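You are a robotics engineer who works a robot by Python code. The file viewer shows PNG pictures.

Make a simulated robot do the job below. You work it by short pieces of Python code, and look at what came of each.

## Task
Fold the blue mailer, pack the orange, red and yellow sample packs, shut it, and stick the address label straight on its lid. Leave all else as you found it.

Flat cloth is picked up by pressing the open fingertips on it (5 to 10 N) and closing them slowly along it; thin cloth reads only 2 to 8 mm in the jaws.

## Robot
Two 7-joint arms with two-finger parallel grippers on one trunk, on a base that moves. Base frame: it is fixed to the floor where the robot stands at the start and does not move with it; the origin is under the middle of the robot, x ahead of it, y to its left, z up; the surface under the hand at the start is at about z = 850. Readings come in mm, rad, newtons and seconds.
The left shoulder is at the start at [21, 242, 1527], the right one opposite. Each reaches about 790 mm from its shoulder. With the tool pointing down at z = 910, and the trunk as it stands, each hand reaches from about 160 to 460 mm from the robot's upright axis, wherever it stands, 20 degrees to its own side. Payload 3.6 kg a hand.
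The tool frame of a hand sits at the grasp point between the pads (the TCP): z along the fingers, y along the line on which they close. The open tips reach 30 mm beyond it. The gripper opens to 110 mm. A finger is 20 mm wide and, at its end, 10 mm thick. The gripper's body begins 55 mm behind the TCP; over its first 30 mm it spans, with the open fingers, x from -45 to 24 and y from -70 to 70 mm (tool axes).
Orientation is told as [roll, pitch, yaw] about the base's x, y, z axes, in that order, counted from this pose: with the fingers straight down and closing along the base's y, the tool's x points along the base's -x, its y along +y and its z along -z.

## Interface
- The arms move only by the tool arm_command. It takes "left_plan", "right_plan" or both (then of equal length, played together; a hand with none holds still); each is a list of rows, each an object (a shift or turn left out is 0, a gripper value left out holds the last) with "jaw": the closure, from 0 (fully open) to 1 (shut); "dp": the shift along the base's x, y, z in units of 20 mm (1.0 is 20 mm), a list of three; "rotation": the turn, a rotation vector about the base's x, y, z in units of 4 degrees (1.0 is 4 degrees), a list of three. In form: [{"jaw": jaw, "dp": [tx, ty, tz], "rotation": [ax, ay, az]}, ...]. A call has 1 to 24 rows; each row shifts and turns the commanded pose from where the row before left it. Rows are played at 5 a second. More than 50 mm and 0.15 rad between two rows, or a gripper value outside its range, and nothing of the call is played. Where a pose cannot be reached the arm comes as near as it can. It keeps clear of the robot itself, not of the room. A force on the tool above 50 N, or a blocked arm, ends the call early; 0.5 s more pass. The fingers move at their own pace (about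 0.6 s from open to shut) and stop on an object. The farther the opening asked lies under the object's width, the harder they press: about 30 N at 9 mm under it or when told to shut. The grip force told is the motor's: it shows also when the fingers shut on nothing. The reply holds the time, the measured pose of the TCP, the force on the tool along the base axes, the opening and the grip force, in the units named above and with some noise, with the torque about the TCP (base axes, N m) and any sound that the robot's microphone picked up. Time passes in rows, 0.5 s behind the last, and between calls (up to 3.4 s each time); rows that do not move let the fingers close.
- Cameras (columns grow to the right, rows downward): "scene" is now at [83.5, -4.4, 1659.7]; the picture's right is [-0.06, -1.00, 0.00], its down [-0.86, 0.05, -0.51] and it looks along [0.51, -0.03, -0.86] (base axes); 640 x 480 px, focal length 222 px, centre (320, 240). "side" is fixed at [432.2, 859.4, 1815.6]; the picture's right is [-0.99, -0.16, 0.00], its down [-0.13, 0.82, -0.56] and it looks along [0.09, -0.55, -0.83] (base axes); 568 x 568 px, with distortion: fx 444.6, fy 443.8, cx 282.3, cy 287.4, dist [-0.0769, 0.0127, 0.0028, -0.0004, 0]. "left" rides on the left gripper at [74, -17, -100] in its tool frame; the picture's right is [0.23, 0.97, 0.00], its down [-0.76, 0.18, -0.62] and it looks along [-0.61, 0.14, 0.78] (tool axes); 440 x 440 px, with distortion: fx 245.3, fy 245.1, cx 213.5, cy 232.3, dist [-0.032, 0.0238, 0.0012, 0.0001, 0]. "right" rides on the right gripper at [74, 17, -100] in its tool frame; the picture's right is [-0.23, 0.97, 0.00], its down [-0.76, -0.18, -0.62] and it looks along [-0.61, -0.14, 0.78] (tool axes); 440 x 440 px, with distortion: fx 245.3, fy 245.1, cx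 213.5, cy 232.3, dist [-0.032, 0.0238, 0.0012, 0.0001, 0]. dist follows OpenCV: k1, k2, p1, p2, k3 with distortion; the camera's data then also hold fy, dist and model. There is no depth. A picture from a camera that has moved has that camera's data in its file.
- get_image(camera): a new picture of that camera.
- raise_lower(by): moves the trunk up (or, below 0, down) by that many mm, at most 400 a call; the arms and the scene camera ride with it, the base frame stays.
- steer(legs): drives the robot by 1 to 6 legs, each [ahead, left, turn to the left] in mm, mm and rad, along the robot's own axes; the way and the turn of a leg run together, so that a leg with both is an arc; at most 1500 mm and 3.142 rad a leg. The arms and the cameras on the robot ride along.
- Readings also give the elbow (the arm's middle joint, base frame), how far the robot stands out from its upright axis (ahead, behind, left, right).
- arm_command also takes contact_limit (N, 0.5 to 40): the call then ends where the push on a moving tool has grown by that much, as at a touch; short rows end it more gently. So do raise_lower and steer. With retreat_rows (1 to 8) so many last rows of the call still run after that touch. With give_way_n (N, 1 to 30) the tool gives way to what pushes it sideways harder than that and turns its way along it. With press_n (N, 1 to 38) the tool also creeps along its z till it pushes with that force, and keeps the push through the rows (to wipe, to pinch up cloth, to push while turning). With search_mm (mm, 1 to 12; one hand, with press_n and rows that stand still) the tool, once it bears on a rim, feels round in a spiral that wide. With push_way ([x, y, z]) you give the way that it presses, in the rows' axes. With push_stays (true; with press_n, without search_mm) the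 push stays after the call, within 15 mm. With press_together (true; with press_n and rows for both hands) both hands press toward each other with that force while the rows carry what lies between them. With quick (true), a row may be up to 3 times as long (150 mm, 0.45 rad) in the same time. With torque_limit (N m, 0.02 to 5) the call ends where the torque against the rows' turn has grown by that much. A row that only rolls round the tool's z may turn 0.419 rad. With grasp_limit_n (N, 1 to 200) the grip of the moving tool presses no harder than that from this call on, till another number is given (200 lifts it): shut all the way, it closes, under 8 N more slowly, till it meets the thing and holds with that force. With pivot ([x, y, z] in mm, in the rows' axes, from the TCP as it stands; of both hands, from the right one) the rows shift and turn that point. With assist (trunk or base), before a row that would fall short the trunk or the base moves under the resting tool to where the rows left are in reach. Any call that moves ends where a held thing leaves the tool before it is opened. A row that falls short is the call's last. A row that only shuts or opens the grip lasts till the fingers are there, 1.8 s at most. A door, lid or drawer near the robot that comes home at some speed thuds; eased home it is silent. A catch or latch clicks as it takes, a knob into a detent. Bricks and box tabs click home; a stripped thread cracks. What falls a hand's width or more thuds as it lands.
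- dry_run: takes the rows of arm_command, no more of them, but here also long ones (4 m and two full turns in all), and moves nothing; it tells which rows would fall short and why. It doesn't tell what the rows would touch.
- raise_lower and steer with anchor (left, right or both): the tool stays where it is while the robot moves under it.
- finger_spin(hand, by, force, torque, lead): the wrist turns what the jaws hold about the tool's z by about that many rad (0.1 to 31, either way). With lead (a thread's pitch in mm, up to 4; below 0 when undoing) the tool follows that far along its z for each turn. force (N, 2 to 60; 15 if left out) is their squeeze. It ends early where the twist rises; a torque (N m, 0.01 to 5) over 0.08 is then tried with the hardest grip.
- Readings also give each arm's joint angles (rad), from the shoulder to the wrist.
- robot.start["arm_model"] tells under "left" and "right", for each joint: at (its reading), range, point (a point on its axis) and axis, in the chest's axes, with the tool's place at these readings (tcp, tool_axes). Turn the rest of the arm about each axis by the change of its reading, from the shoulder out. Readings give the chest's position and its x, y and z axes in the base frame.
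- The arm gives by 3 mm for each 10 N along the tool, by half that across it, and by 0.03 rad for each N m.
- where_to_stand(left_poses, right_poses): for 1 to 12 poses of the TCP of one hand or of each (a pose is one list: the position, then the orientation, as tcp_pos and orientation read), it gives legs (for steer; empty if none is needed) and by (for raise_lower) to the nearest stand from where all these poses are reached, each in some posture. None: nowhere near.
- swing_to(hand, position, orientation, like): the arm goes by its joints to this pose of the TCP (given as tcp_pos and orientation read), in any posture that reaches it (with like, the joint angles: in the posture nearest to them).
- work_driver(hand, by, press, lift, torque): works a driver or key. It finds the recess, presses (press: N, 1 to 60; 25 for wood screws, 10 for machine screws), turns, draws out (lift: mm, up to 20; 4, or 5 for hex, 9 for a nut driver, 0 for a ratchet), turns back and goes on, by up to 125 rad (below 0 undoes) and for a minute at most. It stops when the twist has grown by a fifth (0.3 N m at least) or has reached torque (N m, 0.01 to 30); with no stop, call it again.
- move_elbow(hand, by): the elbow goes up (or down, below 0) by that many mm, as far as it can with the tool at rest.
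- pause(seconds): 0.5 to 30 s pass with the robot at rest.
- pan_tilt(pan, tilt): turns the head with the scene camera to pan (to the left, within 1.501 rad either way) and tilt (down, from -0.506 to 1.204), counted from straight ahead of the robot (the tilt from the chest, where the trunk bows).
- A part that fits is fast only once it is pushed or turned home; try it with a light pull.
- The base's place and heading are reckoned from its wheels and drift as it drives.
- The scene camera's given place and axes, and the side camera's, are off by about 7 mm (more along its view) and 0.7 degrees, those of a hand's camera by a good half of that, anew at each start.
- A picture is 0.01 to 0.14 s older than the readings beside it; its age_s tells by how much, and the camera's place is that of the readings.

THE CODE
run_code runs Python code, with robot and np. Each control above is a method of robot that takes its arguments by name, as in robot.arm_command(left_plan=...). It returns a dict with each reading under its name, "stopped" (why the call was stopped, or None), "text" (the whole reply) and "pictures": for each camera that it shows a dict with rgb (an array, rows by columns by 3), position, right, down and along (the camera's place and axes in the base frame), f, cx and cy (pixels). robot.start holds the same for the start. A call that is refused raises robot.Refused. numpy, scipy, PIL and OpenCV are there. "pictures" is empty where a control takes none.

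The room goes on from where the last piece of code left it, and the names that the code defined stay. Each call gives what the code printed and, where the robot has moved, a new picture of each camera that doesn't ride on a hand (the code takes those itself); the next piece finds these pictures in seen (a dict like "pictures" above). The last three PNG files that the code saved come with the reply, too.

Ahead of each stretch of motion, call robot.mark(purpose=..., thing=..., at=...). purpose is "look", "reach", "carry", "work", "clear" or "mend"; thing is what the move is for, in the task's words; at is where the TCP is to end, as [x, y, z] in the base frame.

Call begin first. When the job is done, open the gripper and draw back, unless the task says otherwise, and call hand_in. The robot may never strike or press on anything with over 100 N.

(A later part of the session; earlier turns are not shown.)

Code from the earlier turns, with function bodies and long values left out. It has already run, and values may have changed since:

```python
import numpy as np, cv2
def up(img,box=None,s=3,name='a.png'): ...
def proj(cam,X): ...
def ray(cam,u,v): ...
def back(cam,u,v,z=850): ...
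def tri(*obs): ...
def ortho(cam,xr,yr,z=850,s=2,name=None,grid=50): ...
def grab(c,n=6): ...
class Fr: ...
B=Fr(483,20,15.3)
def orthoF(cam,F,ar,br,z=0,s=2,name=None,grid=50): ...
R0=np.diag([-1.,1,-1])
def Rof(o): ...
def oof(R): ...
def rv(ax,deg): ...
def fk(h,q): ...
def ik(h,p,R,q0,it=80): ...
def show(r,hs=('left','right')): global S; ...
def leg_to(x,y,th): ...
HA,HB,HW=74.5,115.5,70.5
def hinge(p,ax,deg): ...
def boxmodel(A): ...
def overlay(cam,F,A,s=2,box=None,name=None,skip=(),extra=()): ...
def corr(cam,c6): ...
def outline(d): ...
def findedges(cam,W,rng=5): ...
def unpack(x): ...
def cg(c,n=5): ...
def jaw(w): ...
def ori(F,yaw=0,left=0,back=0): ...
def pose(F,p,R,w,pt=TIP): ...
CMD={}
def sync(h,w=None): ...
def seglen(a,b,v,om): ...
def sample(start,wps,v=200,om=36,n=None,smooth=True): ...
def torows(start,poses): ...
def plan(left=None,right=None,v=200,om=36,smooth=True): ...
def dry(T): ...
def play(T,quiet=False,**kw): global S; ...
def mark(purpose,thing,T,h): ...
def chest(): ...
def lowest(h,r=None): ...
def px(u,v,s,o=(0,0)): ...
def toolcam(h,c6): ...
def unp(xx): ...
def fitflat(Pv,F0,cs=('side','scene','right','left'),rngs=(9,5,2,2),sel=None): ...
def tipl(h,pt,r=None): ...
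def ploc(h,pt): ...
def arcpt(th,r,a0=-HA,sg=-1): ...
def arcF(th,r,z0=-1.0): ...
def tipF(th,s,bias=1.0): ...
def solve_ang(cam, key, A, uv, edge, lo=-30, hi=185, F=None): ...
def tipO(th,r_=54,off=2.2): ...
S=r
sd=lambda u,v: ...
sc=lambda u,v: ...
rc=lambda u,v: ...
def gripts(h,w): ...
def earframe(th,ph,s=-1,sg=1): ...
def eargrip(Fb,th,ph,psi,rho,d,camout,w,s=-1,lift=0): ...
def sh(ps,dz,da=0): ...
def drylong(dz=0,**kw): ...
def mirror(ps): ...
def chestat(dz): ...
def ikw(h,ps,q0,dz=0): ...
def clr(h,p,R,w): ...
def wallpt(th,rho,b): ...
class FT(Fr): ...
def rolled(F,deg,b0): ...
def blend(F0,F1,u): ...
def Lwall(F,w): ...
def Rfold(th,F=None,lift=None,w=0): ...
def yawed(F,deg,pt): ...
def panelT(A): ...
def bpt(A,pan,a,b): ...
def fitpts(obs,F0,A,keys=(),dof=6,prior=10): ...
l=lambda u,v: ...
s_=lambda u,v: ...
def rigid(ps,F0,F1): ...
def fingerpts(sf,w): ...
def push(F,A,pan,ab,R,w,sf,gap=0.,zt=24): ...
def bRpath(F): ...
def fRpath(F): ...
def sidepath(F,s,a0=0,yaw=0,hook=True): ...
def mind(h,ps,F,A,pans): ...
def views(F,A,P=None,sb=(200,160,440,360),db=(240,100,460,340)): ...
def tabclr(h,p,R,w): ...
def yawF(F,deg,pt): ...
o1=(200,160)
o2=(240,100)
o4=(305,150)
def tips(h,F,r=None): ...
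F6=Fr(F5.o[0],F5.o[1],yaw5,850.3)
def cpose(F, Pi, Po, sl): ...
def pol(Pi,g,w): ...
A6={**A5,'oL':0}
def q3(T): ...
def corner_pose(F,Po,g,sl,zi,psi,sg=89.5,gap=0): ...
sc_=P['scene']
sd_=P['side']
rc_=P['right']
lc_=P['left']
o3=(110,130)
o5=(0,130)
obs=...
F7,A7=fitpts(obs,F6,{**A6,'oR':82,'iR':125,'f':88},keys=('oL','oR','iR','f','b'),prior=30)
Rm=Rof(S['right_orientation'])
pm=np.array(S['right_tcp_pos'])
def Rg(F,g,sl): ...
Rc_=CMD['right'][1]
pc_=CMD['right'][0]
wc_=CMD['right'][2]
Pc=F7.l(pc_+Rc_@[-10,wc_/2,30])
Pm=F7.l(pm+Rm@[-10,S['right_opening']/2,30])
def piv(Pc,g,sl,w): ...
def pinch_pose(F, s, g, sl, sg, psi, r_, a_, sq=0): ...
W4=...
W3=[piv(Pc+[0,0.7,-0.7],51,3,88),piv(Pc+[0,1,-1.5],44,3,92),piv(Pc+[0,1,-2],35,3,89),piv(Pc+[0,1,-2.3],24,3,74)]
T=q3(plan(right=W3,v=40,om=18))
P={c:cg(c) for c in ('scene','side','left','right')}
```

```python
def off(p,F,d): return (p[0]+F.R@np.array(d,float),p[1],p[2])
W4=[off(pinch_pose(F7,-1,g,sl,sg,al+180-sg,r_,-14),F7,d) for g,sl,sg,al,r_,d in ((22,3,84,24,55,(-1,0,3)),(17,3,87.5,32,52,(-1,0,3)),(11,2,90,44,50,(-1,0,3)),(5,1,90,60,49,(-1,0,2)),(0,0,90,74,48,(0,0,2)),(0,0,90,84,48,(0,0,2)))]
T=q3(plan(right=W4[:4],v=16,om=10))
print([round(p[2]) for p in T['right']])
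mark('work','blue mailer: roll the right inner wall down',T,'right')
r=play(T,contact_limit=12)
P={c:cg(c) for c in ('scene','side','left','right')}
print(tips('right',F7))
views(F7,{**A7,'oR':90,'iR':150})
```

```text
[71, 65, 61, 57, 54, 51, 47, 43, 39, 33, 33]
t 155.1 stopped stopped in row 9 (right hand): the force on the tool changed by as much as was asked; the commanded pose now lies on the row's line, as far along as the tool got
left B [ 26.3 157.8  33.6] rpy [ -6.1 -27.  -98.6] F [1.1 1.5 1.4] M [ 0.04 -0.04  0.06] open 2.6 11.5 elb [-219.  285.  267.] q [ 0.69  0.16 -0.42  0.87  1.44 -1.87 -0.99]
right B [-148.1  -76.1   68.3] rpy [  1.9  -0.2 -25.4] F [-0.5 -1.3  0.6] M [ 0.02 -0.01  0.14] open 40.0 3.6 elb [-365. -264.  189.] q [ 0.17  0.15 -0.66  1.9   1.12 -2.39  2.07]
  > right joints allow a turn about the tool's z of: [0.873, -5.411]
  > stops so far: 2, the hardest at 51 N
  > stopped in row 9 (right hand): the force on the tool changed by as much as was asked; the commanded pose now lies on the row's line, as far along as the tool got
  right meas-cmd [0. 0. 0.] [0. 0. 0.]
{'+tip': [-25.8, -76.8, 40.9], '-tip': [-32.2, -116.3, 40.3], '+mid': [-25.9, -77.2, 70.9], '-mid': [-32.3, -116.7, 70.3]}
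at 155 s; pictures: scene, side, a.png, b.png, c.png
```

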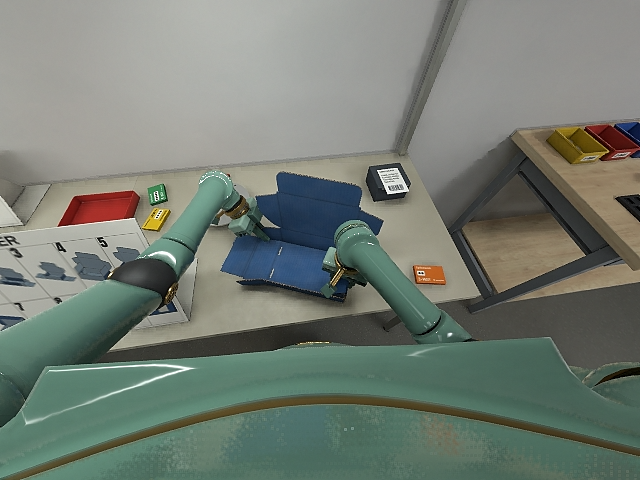

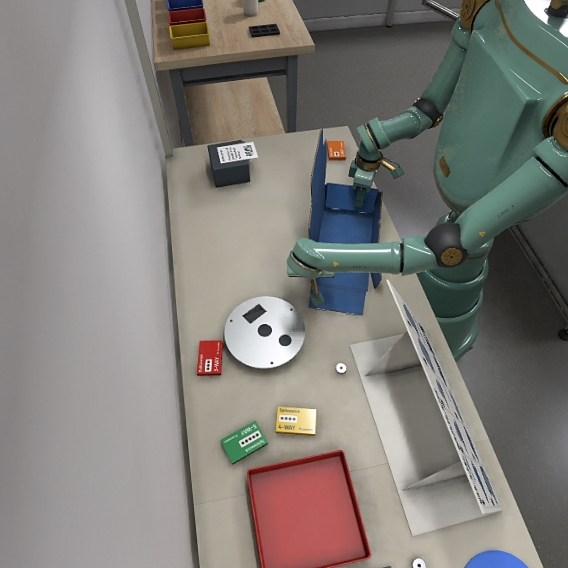

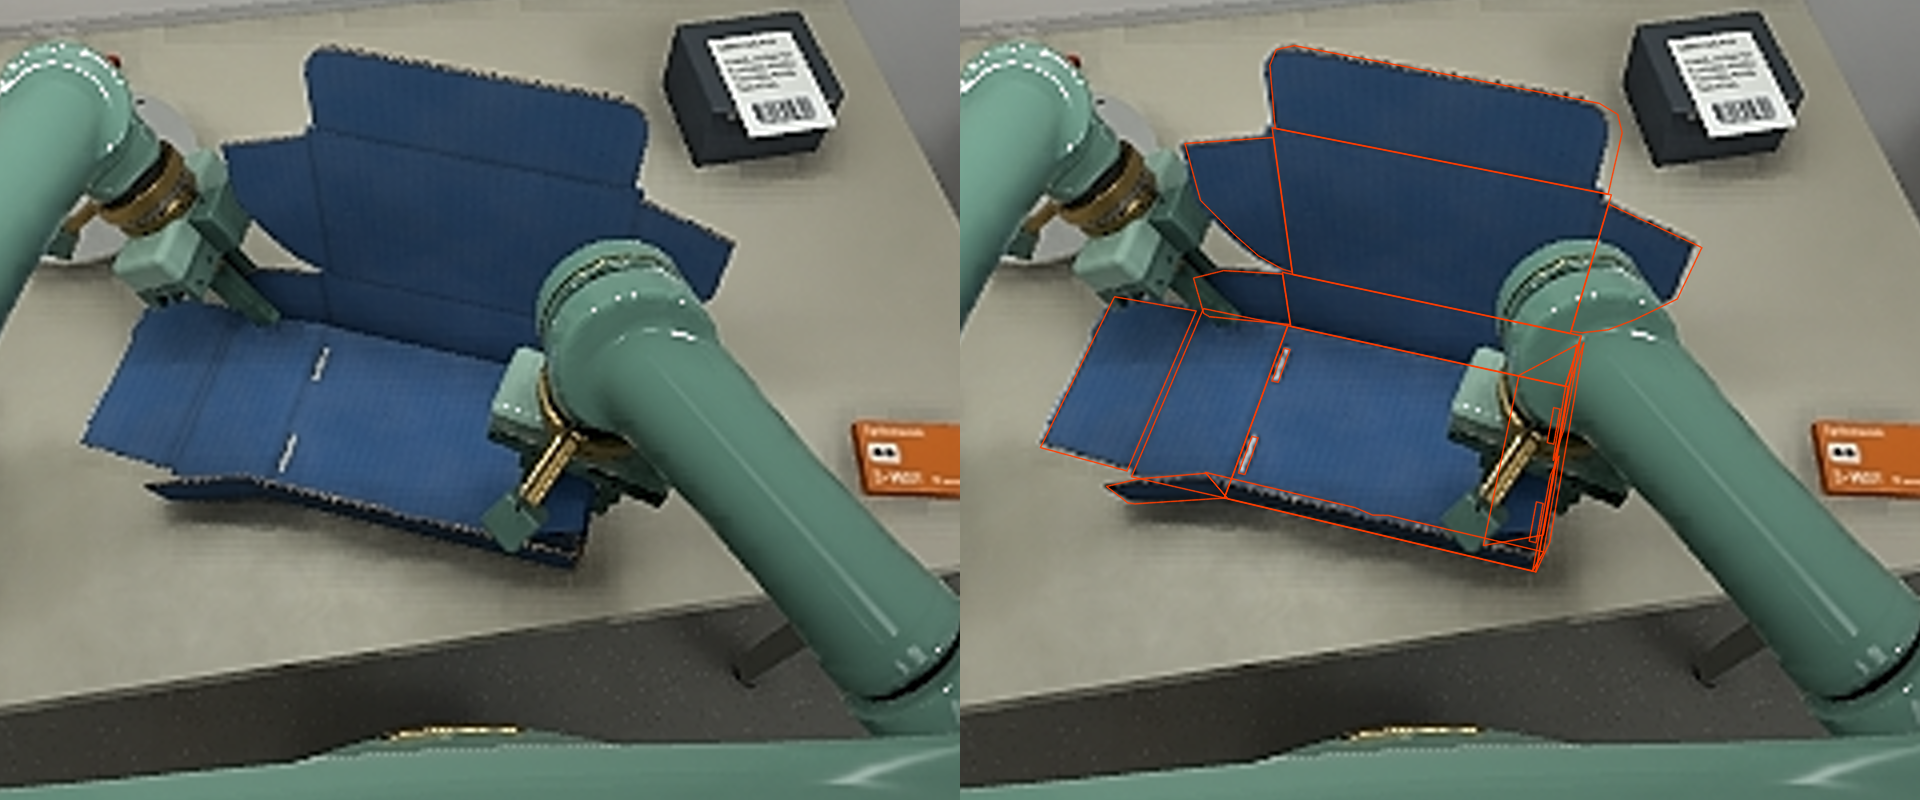

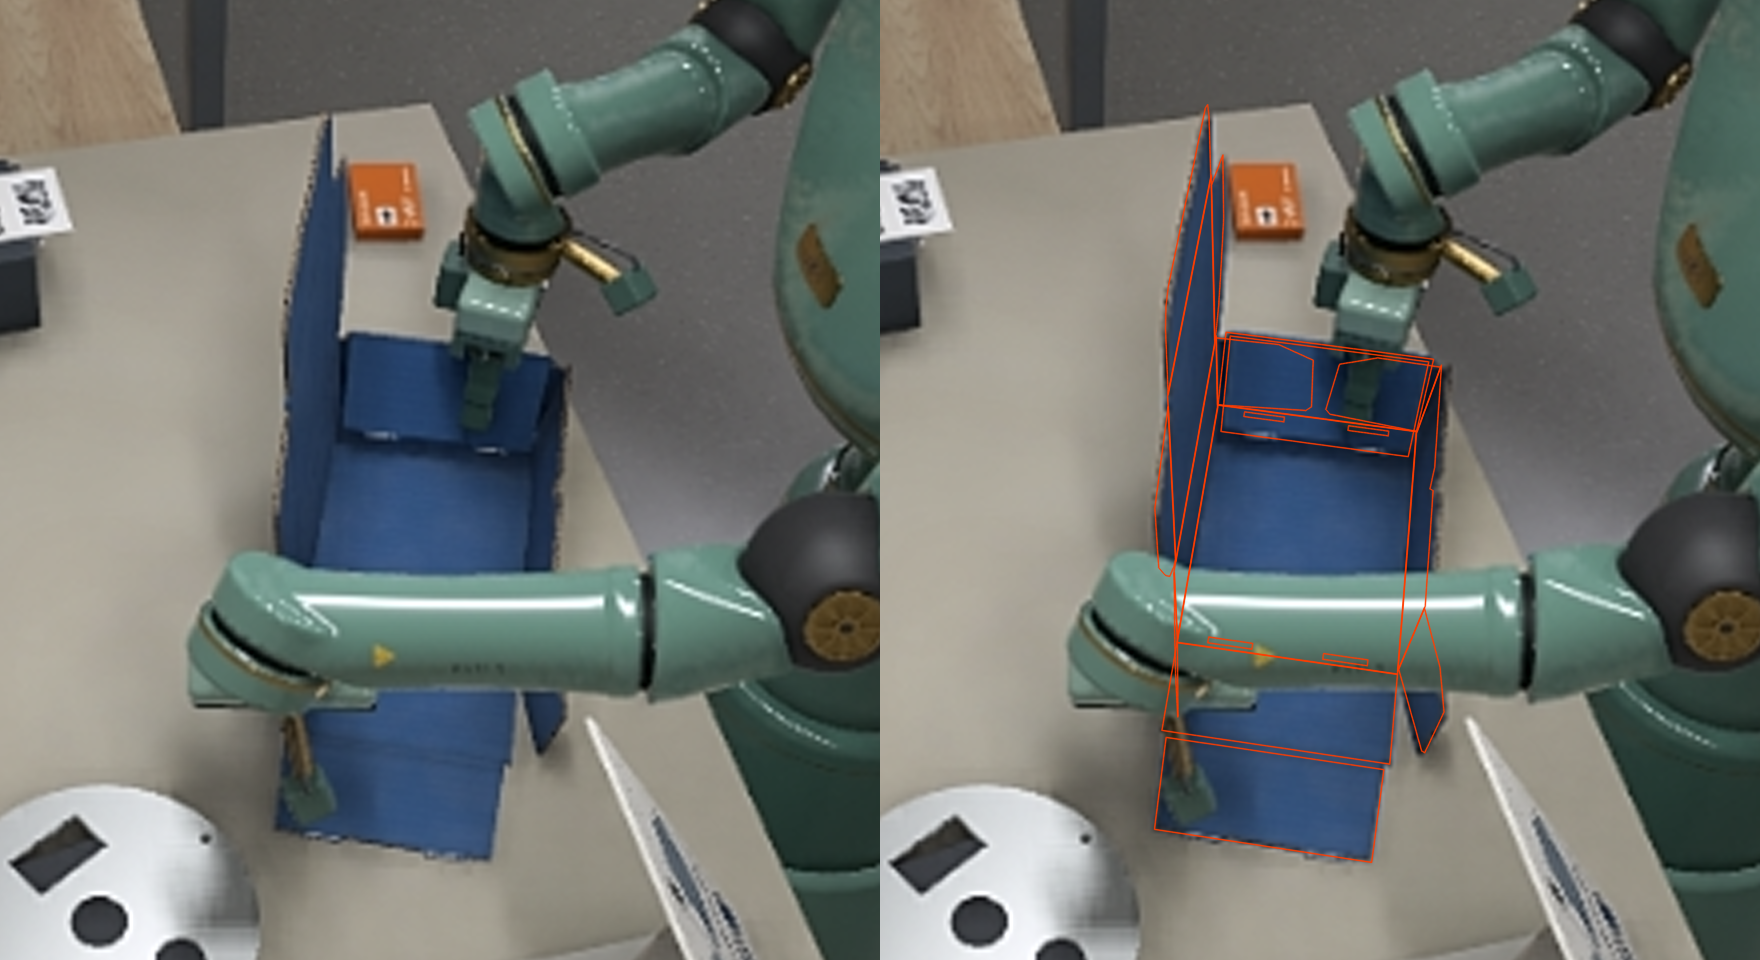

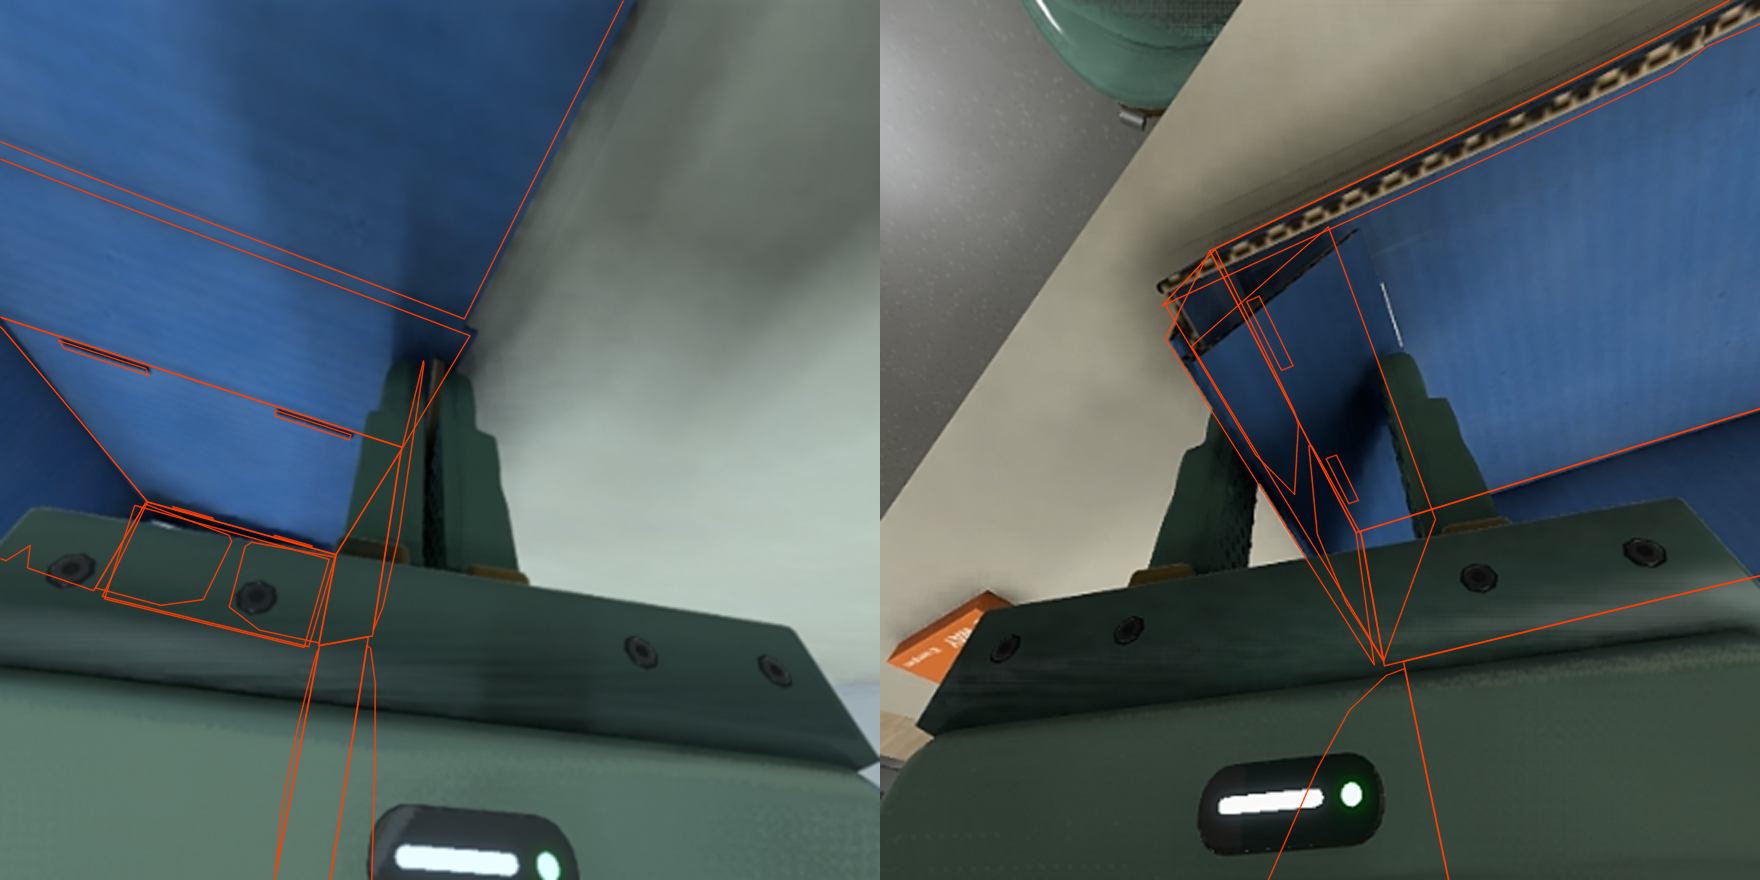

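```python
up(P['right']['rgb'],(120,100,320,280),8,'a.png')
up(P['side']['rgb'],(305,150,400,230),12,'b.png')
up(P['scene']['rgb'],(300,250,380,315),12,'c.png')
```

```text
at 155 s; pictures: a.png, b.png, c.png
```

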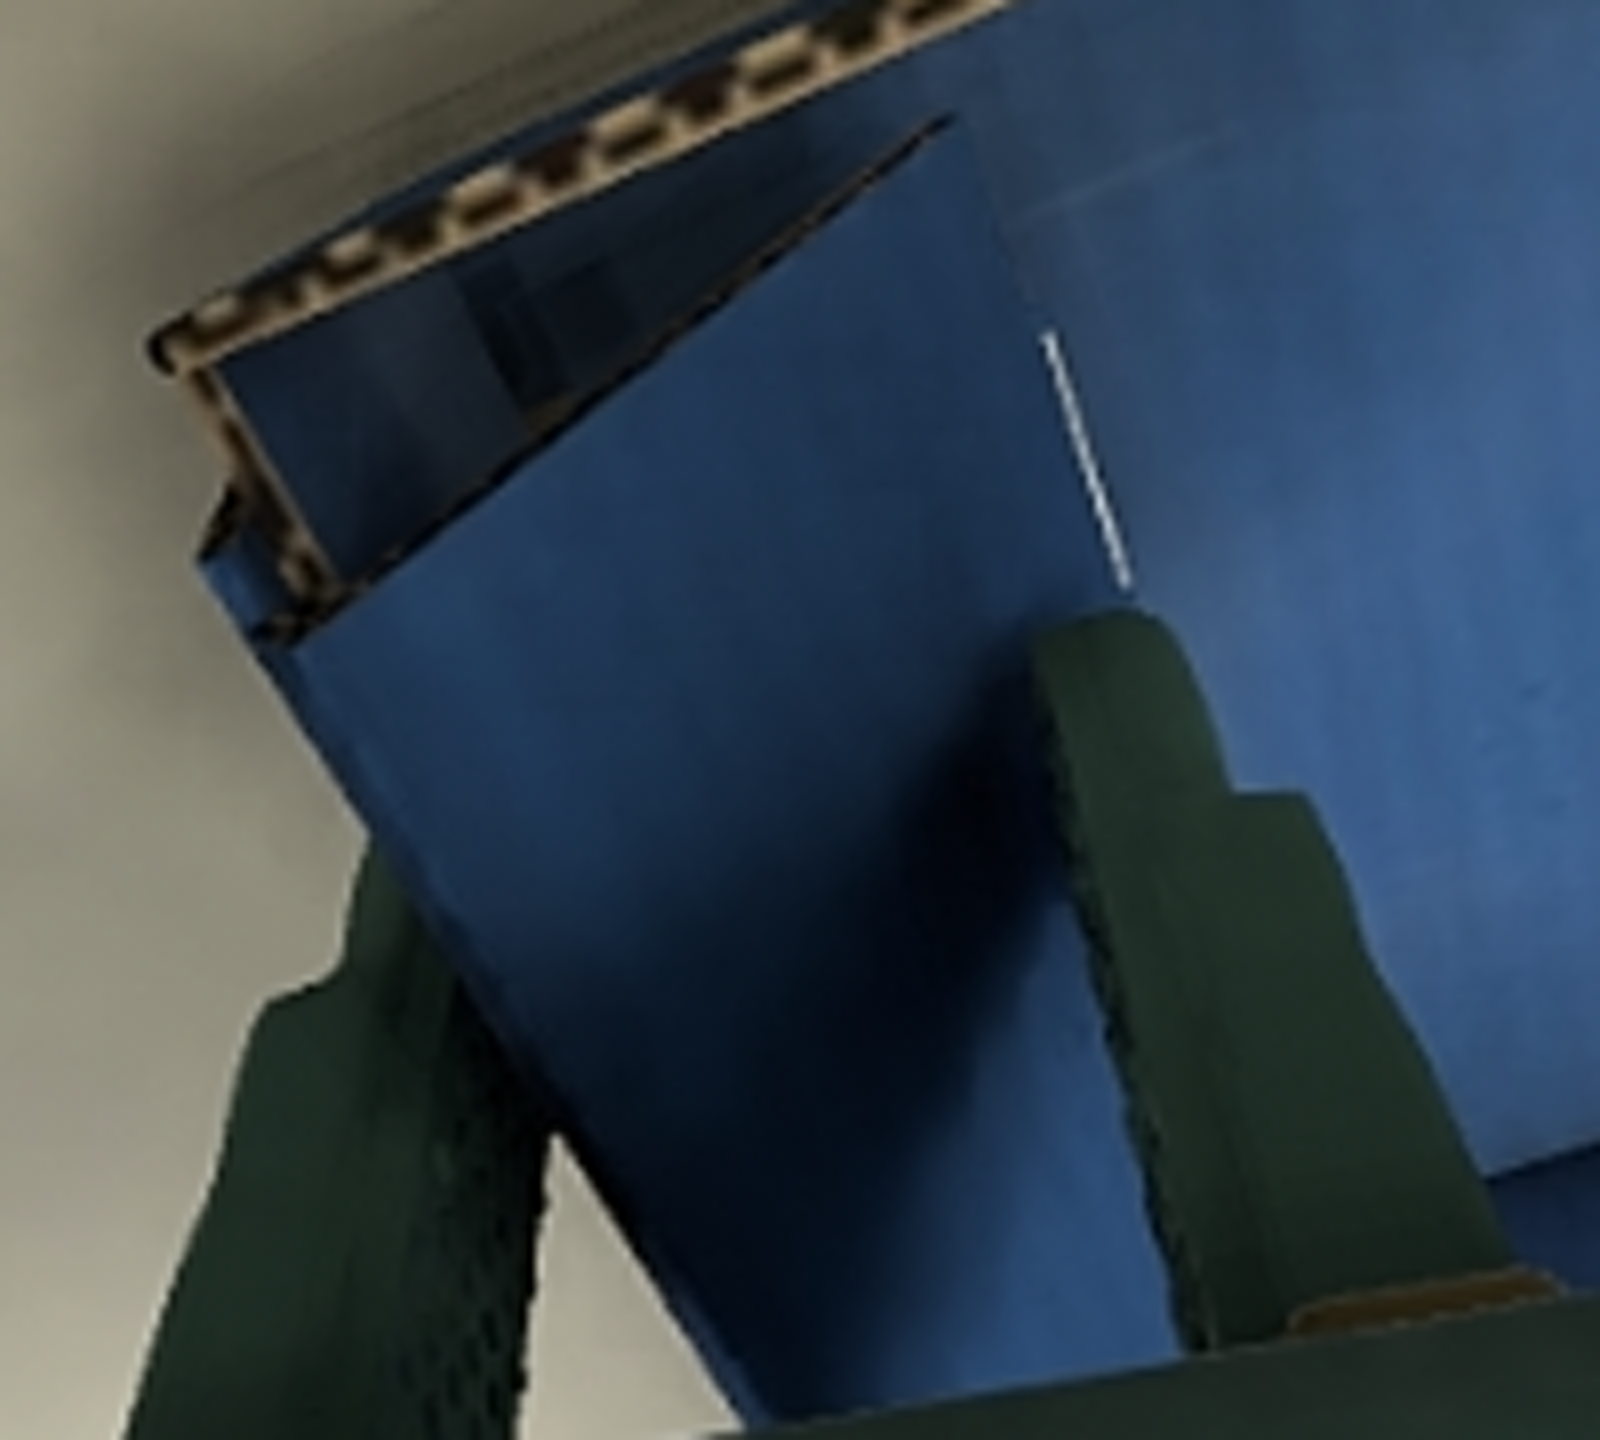

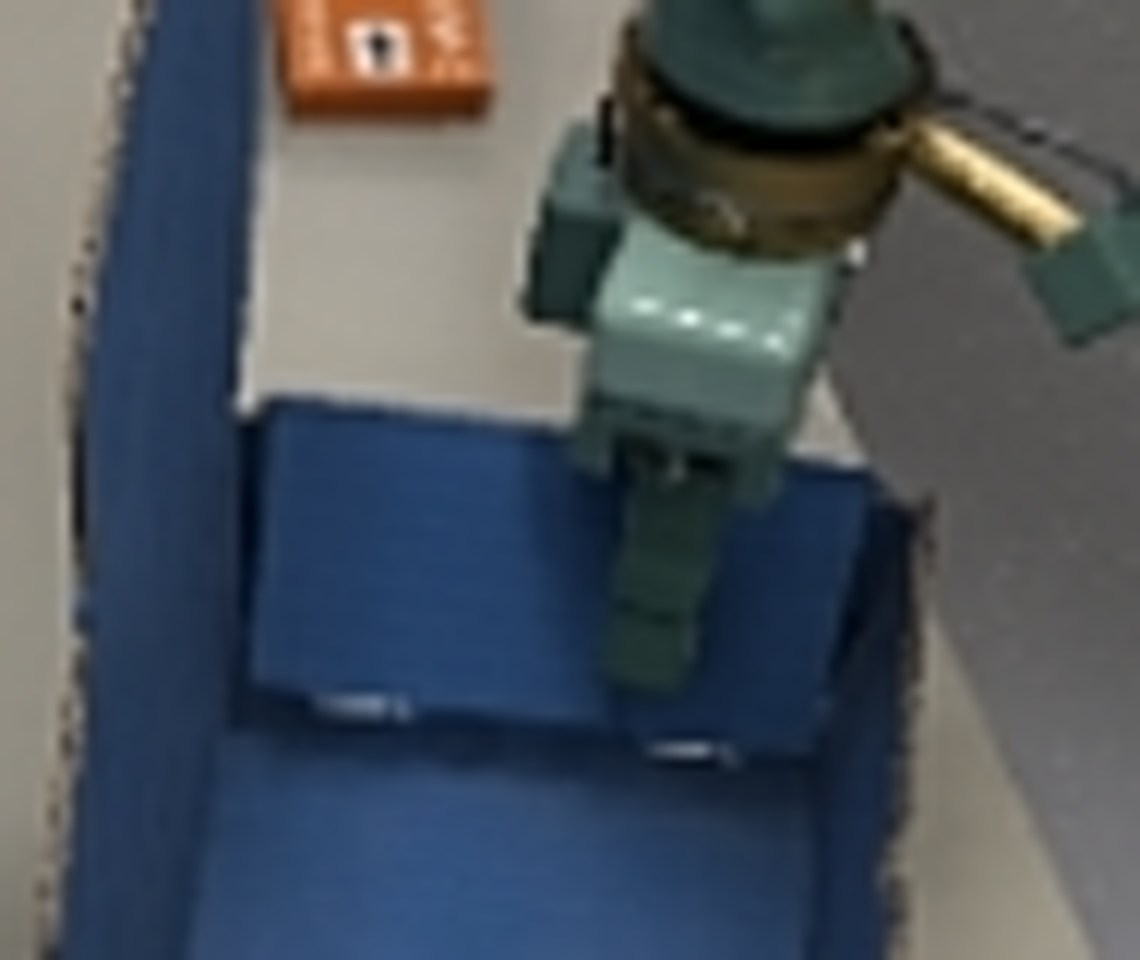

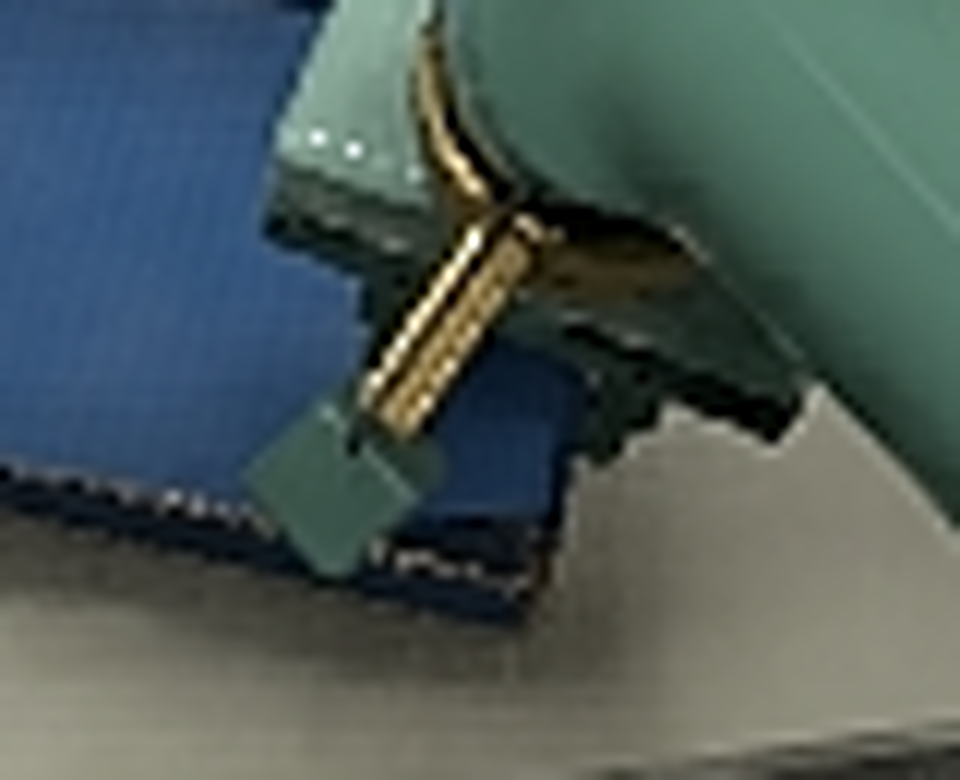

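```python
sync('right',39.0)
def outer_pose(F,s,a_,bo,zt,g,sl,w):
    R=Rg(F,g,sl) if s<0 else F.R@rv([0,0,1],g)@rv([1,0,0],-sl)@R0
    return (F.w([a_,bo,zt])-R@[0,s*w/2,30],R,w)
W5=[outer_pose(F7,-1,-30.5,-116.0,40,6,0.5,30),outer_pose(F7,-1,-28,-115.6,38.5,2,0.5,20),outer_pose(F7,-1,-27,-115.4,38,0,0.5,12)]
T=q3(plan(right=W5,v=10,om=6))
print([round(p[2],1) for p in T['right']])
r=play(T,contact_limit=15)
P={c:cg(c) for c in ('scene','side','left','right')}
print(tips('right',F7))
views(F7,{**A7,'oR':90,'iR':174})
```

```text
[39.0, np.float64(34.6), np.float64(34.6), np.float64(28.9), np.float64(28.9), np.float64(23.5), np.float64(23.5), np.float64(17.5), np.float64(12.0), np.float64(12.0)]
t 157.5 stopped None
left B [ 25.3 157.8  34.1] rpy [ -6.1 -27.  -98.4] F [ 0.7 -0.7  1.1] M [-0.06  0.01  0.17] open 2.6 11.2 elb [-219.  289.  264.] q [ 0.69  0.16 -0.42  0.87  1.44 -1.87 -0.98]
right B [-150.   -84.    66.4] rpy [  1.8  -0.1 -16. ] F [-1.6  2.   7. ] M [-0.06  0.04 -0.03] open 21.1 25.4 elb [-364. -279.  195.] q [ 0.18  0.2  -0.68  1.92  1.17 -2.37  1.93]
  > right joints allow a turn about the tool's z of: [1.047, -5.236]
  > stops so far: 2, the hardest at 51 N
  right meas-cmd [-0.4  4.9  0.9] [0.2 0.1 0.2]
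{'+tip': [-28.8, -94.2, 39.0], '-tip': [-28.8, -115.3, 38.7], '+mid': [-28.7, -94.5, 69.0], '-mid': [-28.7, -115.6, 68.7]}
at 158 s; pictures: scene, side, a.png, b.png, c.png
```

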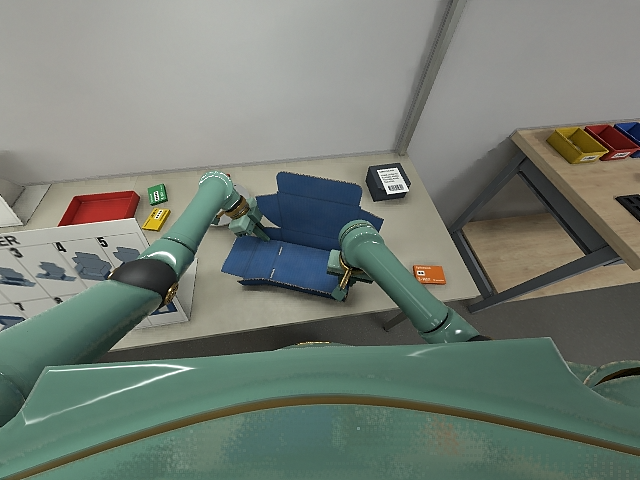

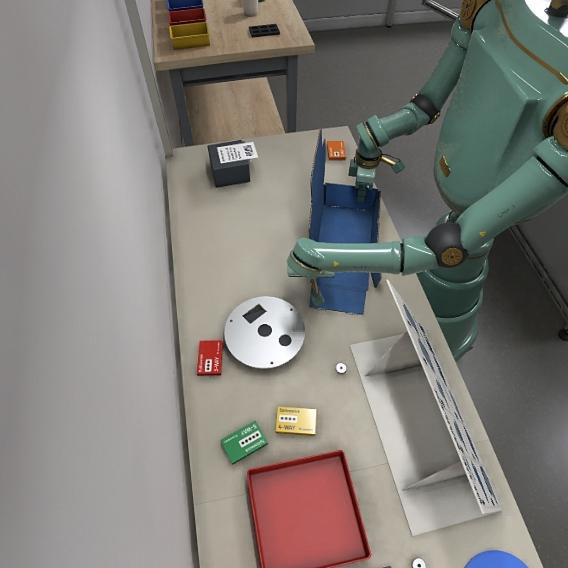

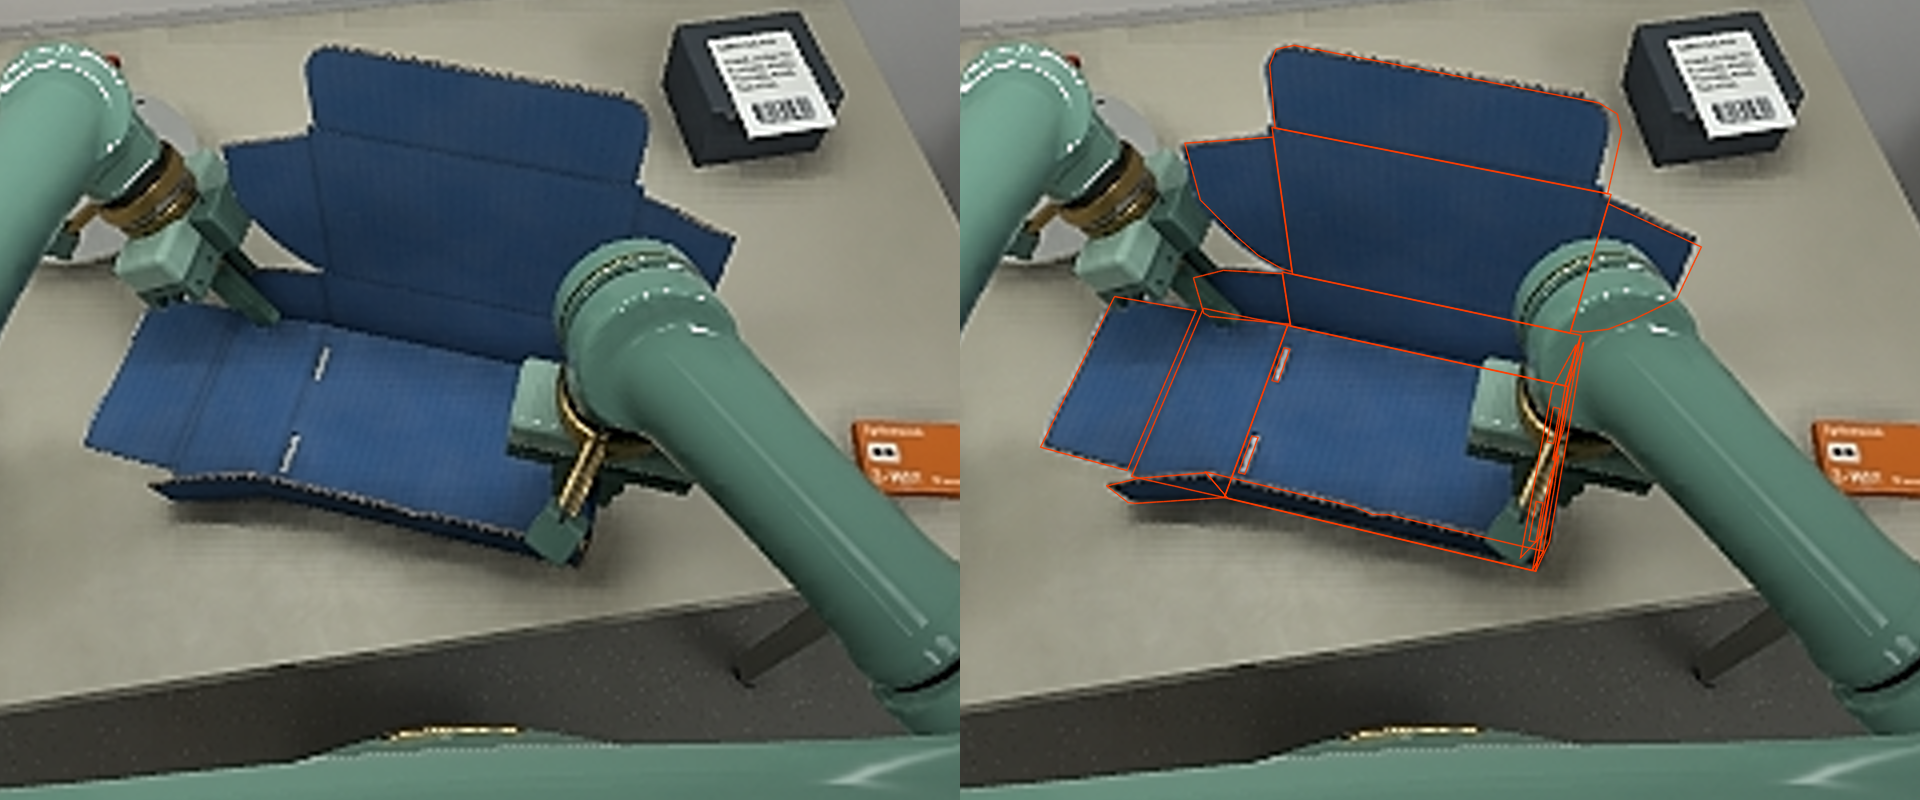

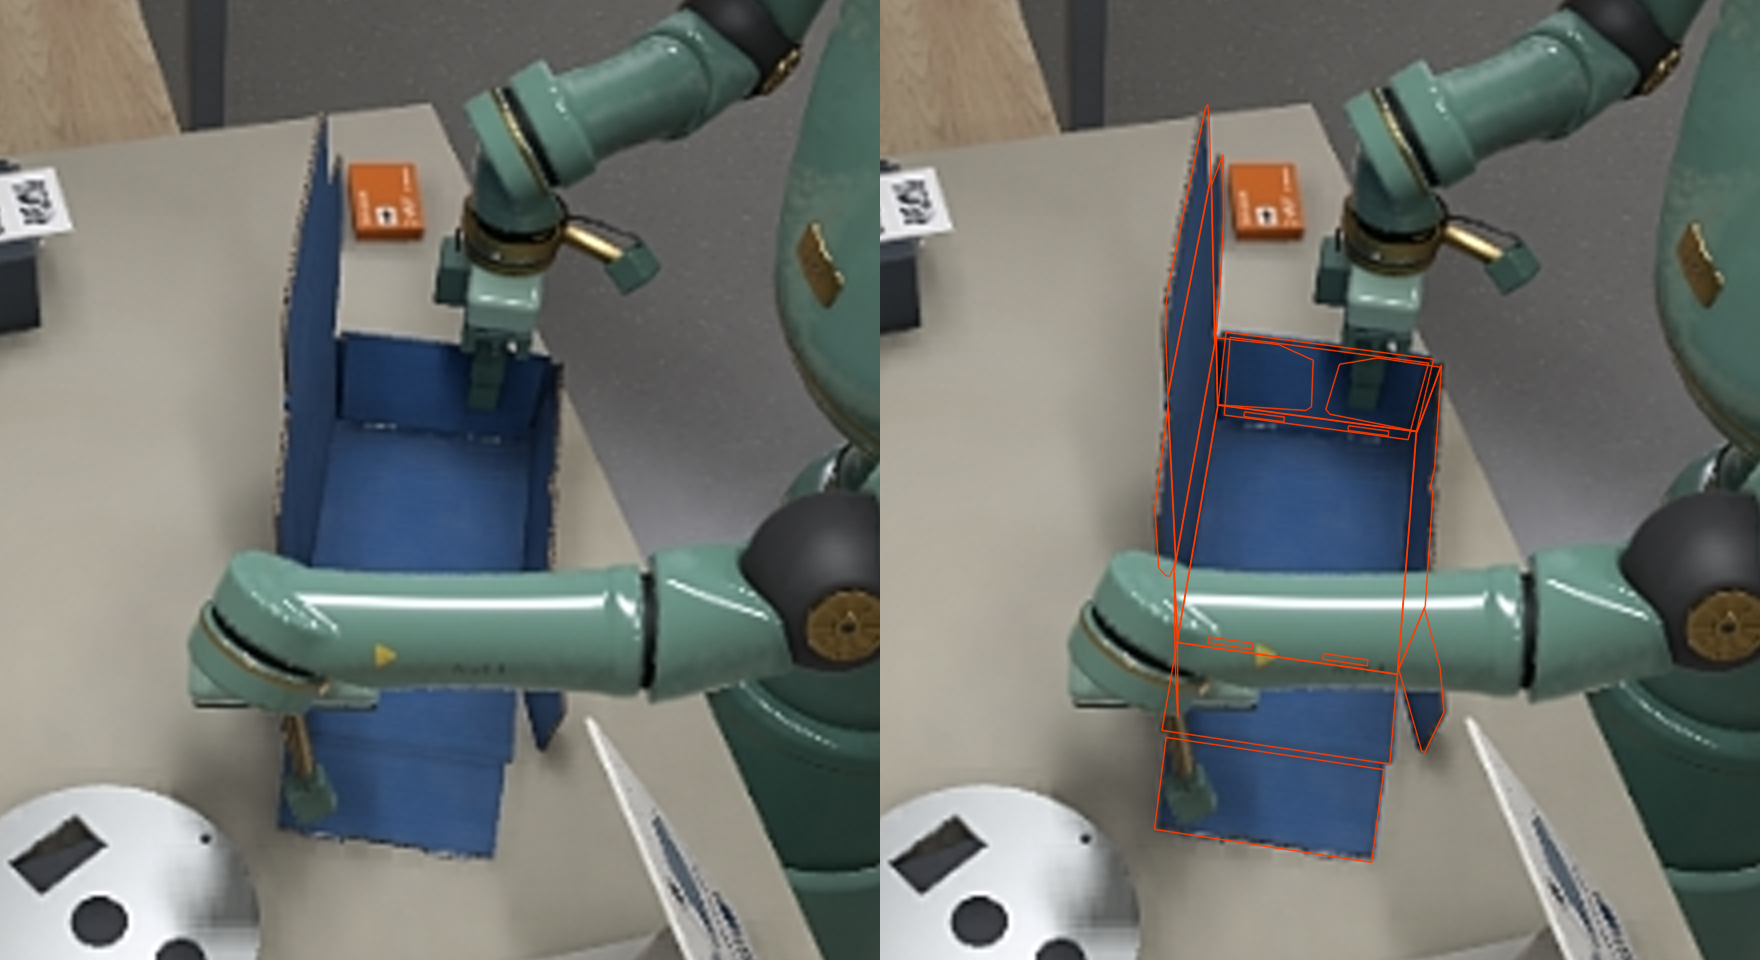

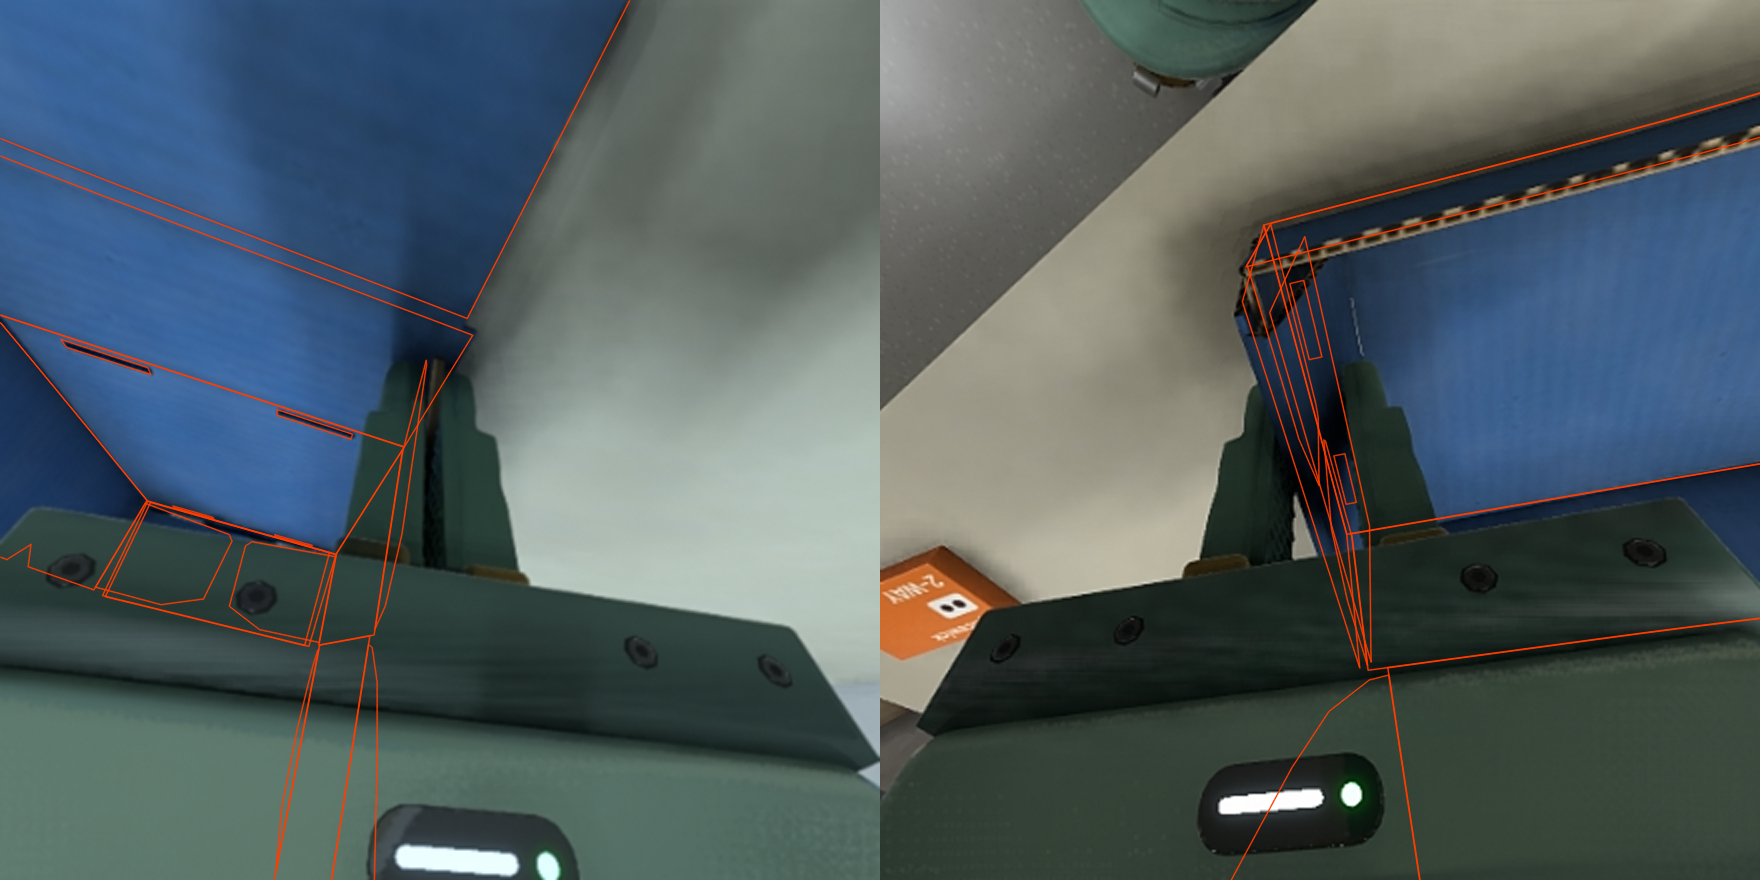

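```python
up(P['right']['rgb'],(160,100,290,290),8,'a.png')
up(P['side']['rgb'],(305,150,400,230),12,'b.png')
im=P['left']['rgb'][225:295,40:190].astype(float);im=np.clip((im/255)**0.6*330,0,255).astype(np.uint8);up(im,None,10,'c.png')
```

```text
at 158 s; pictures: a.png, b.png, c.png
```

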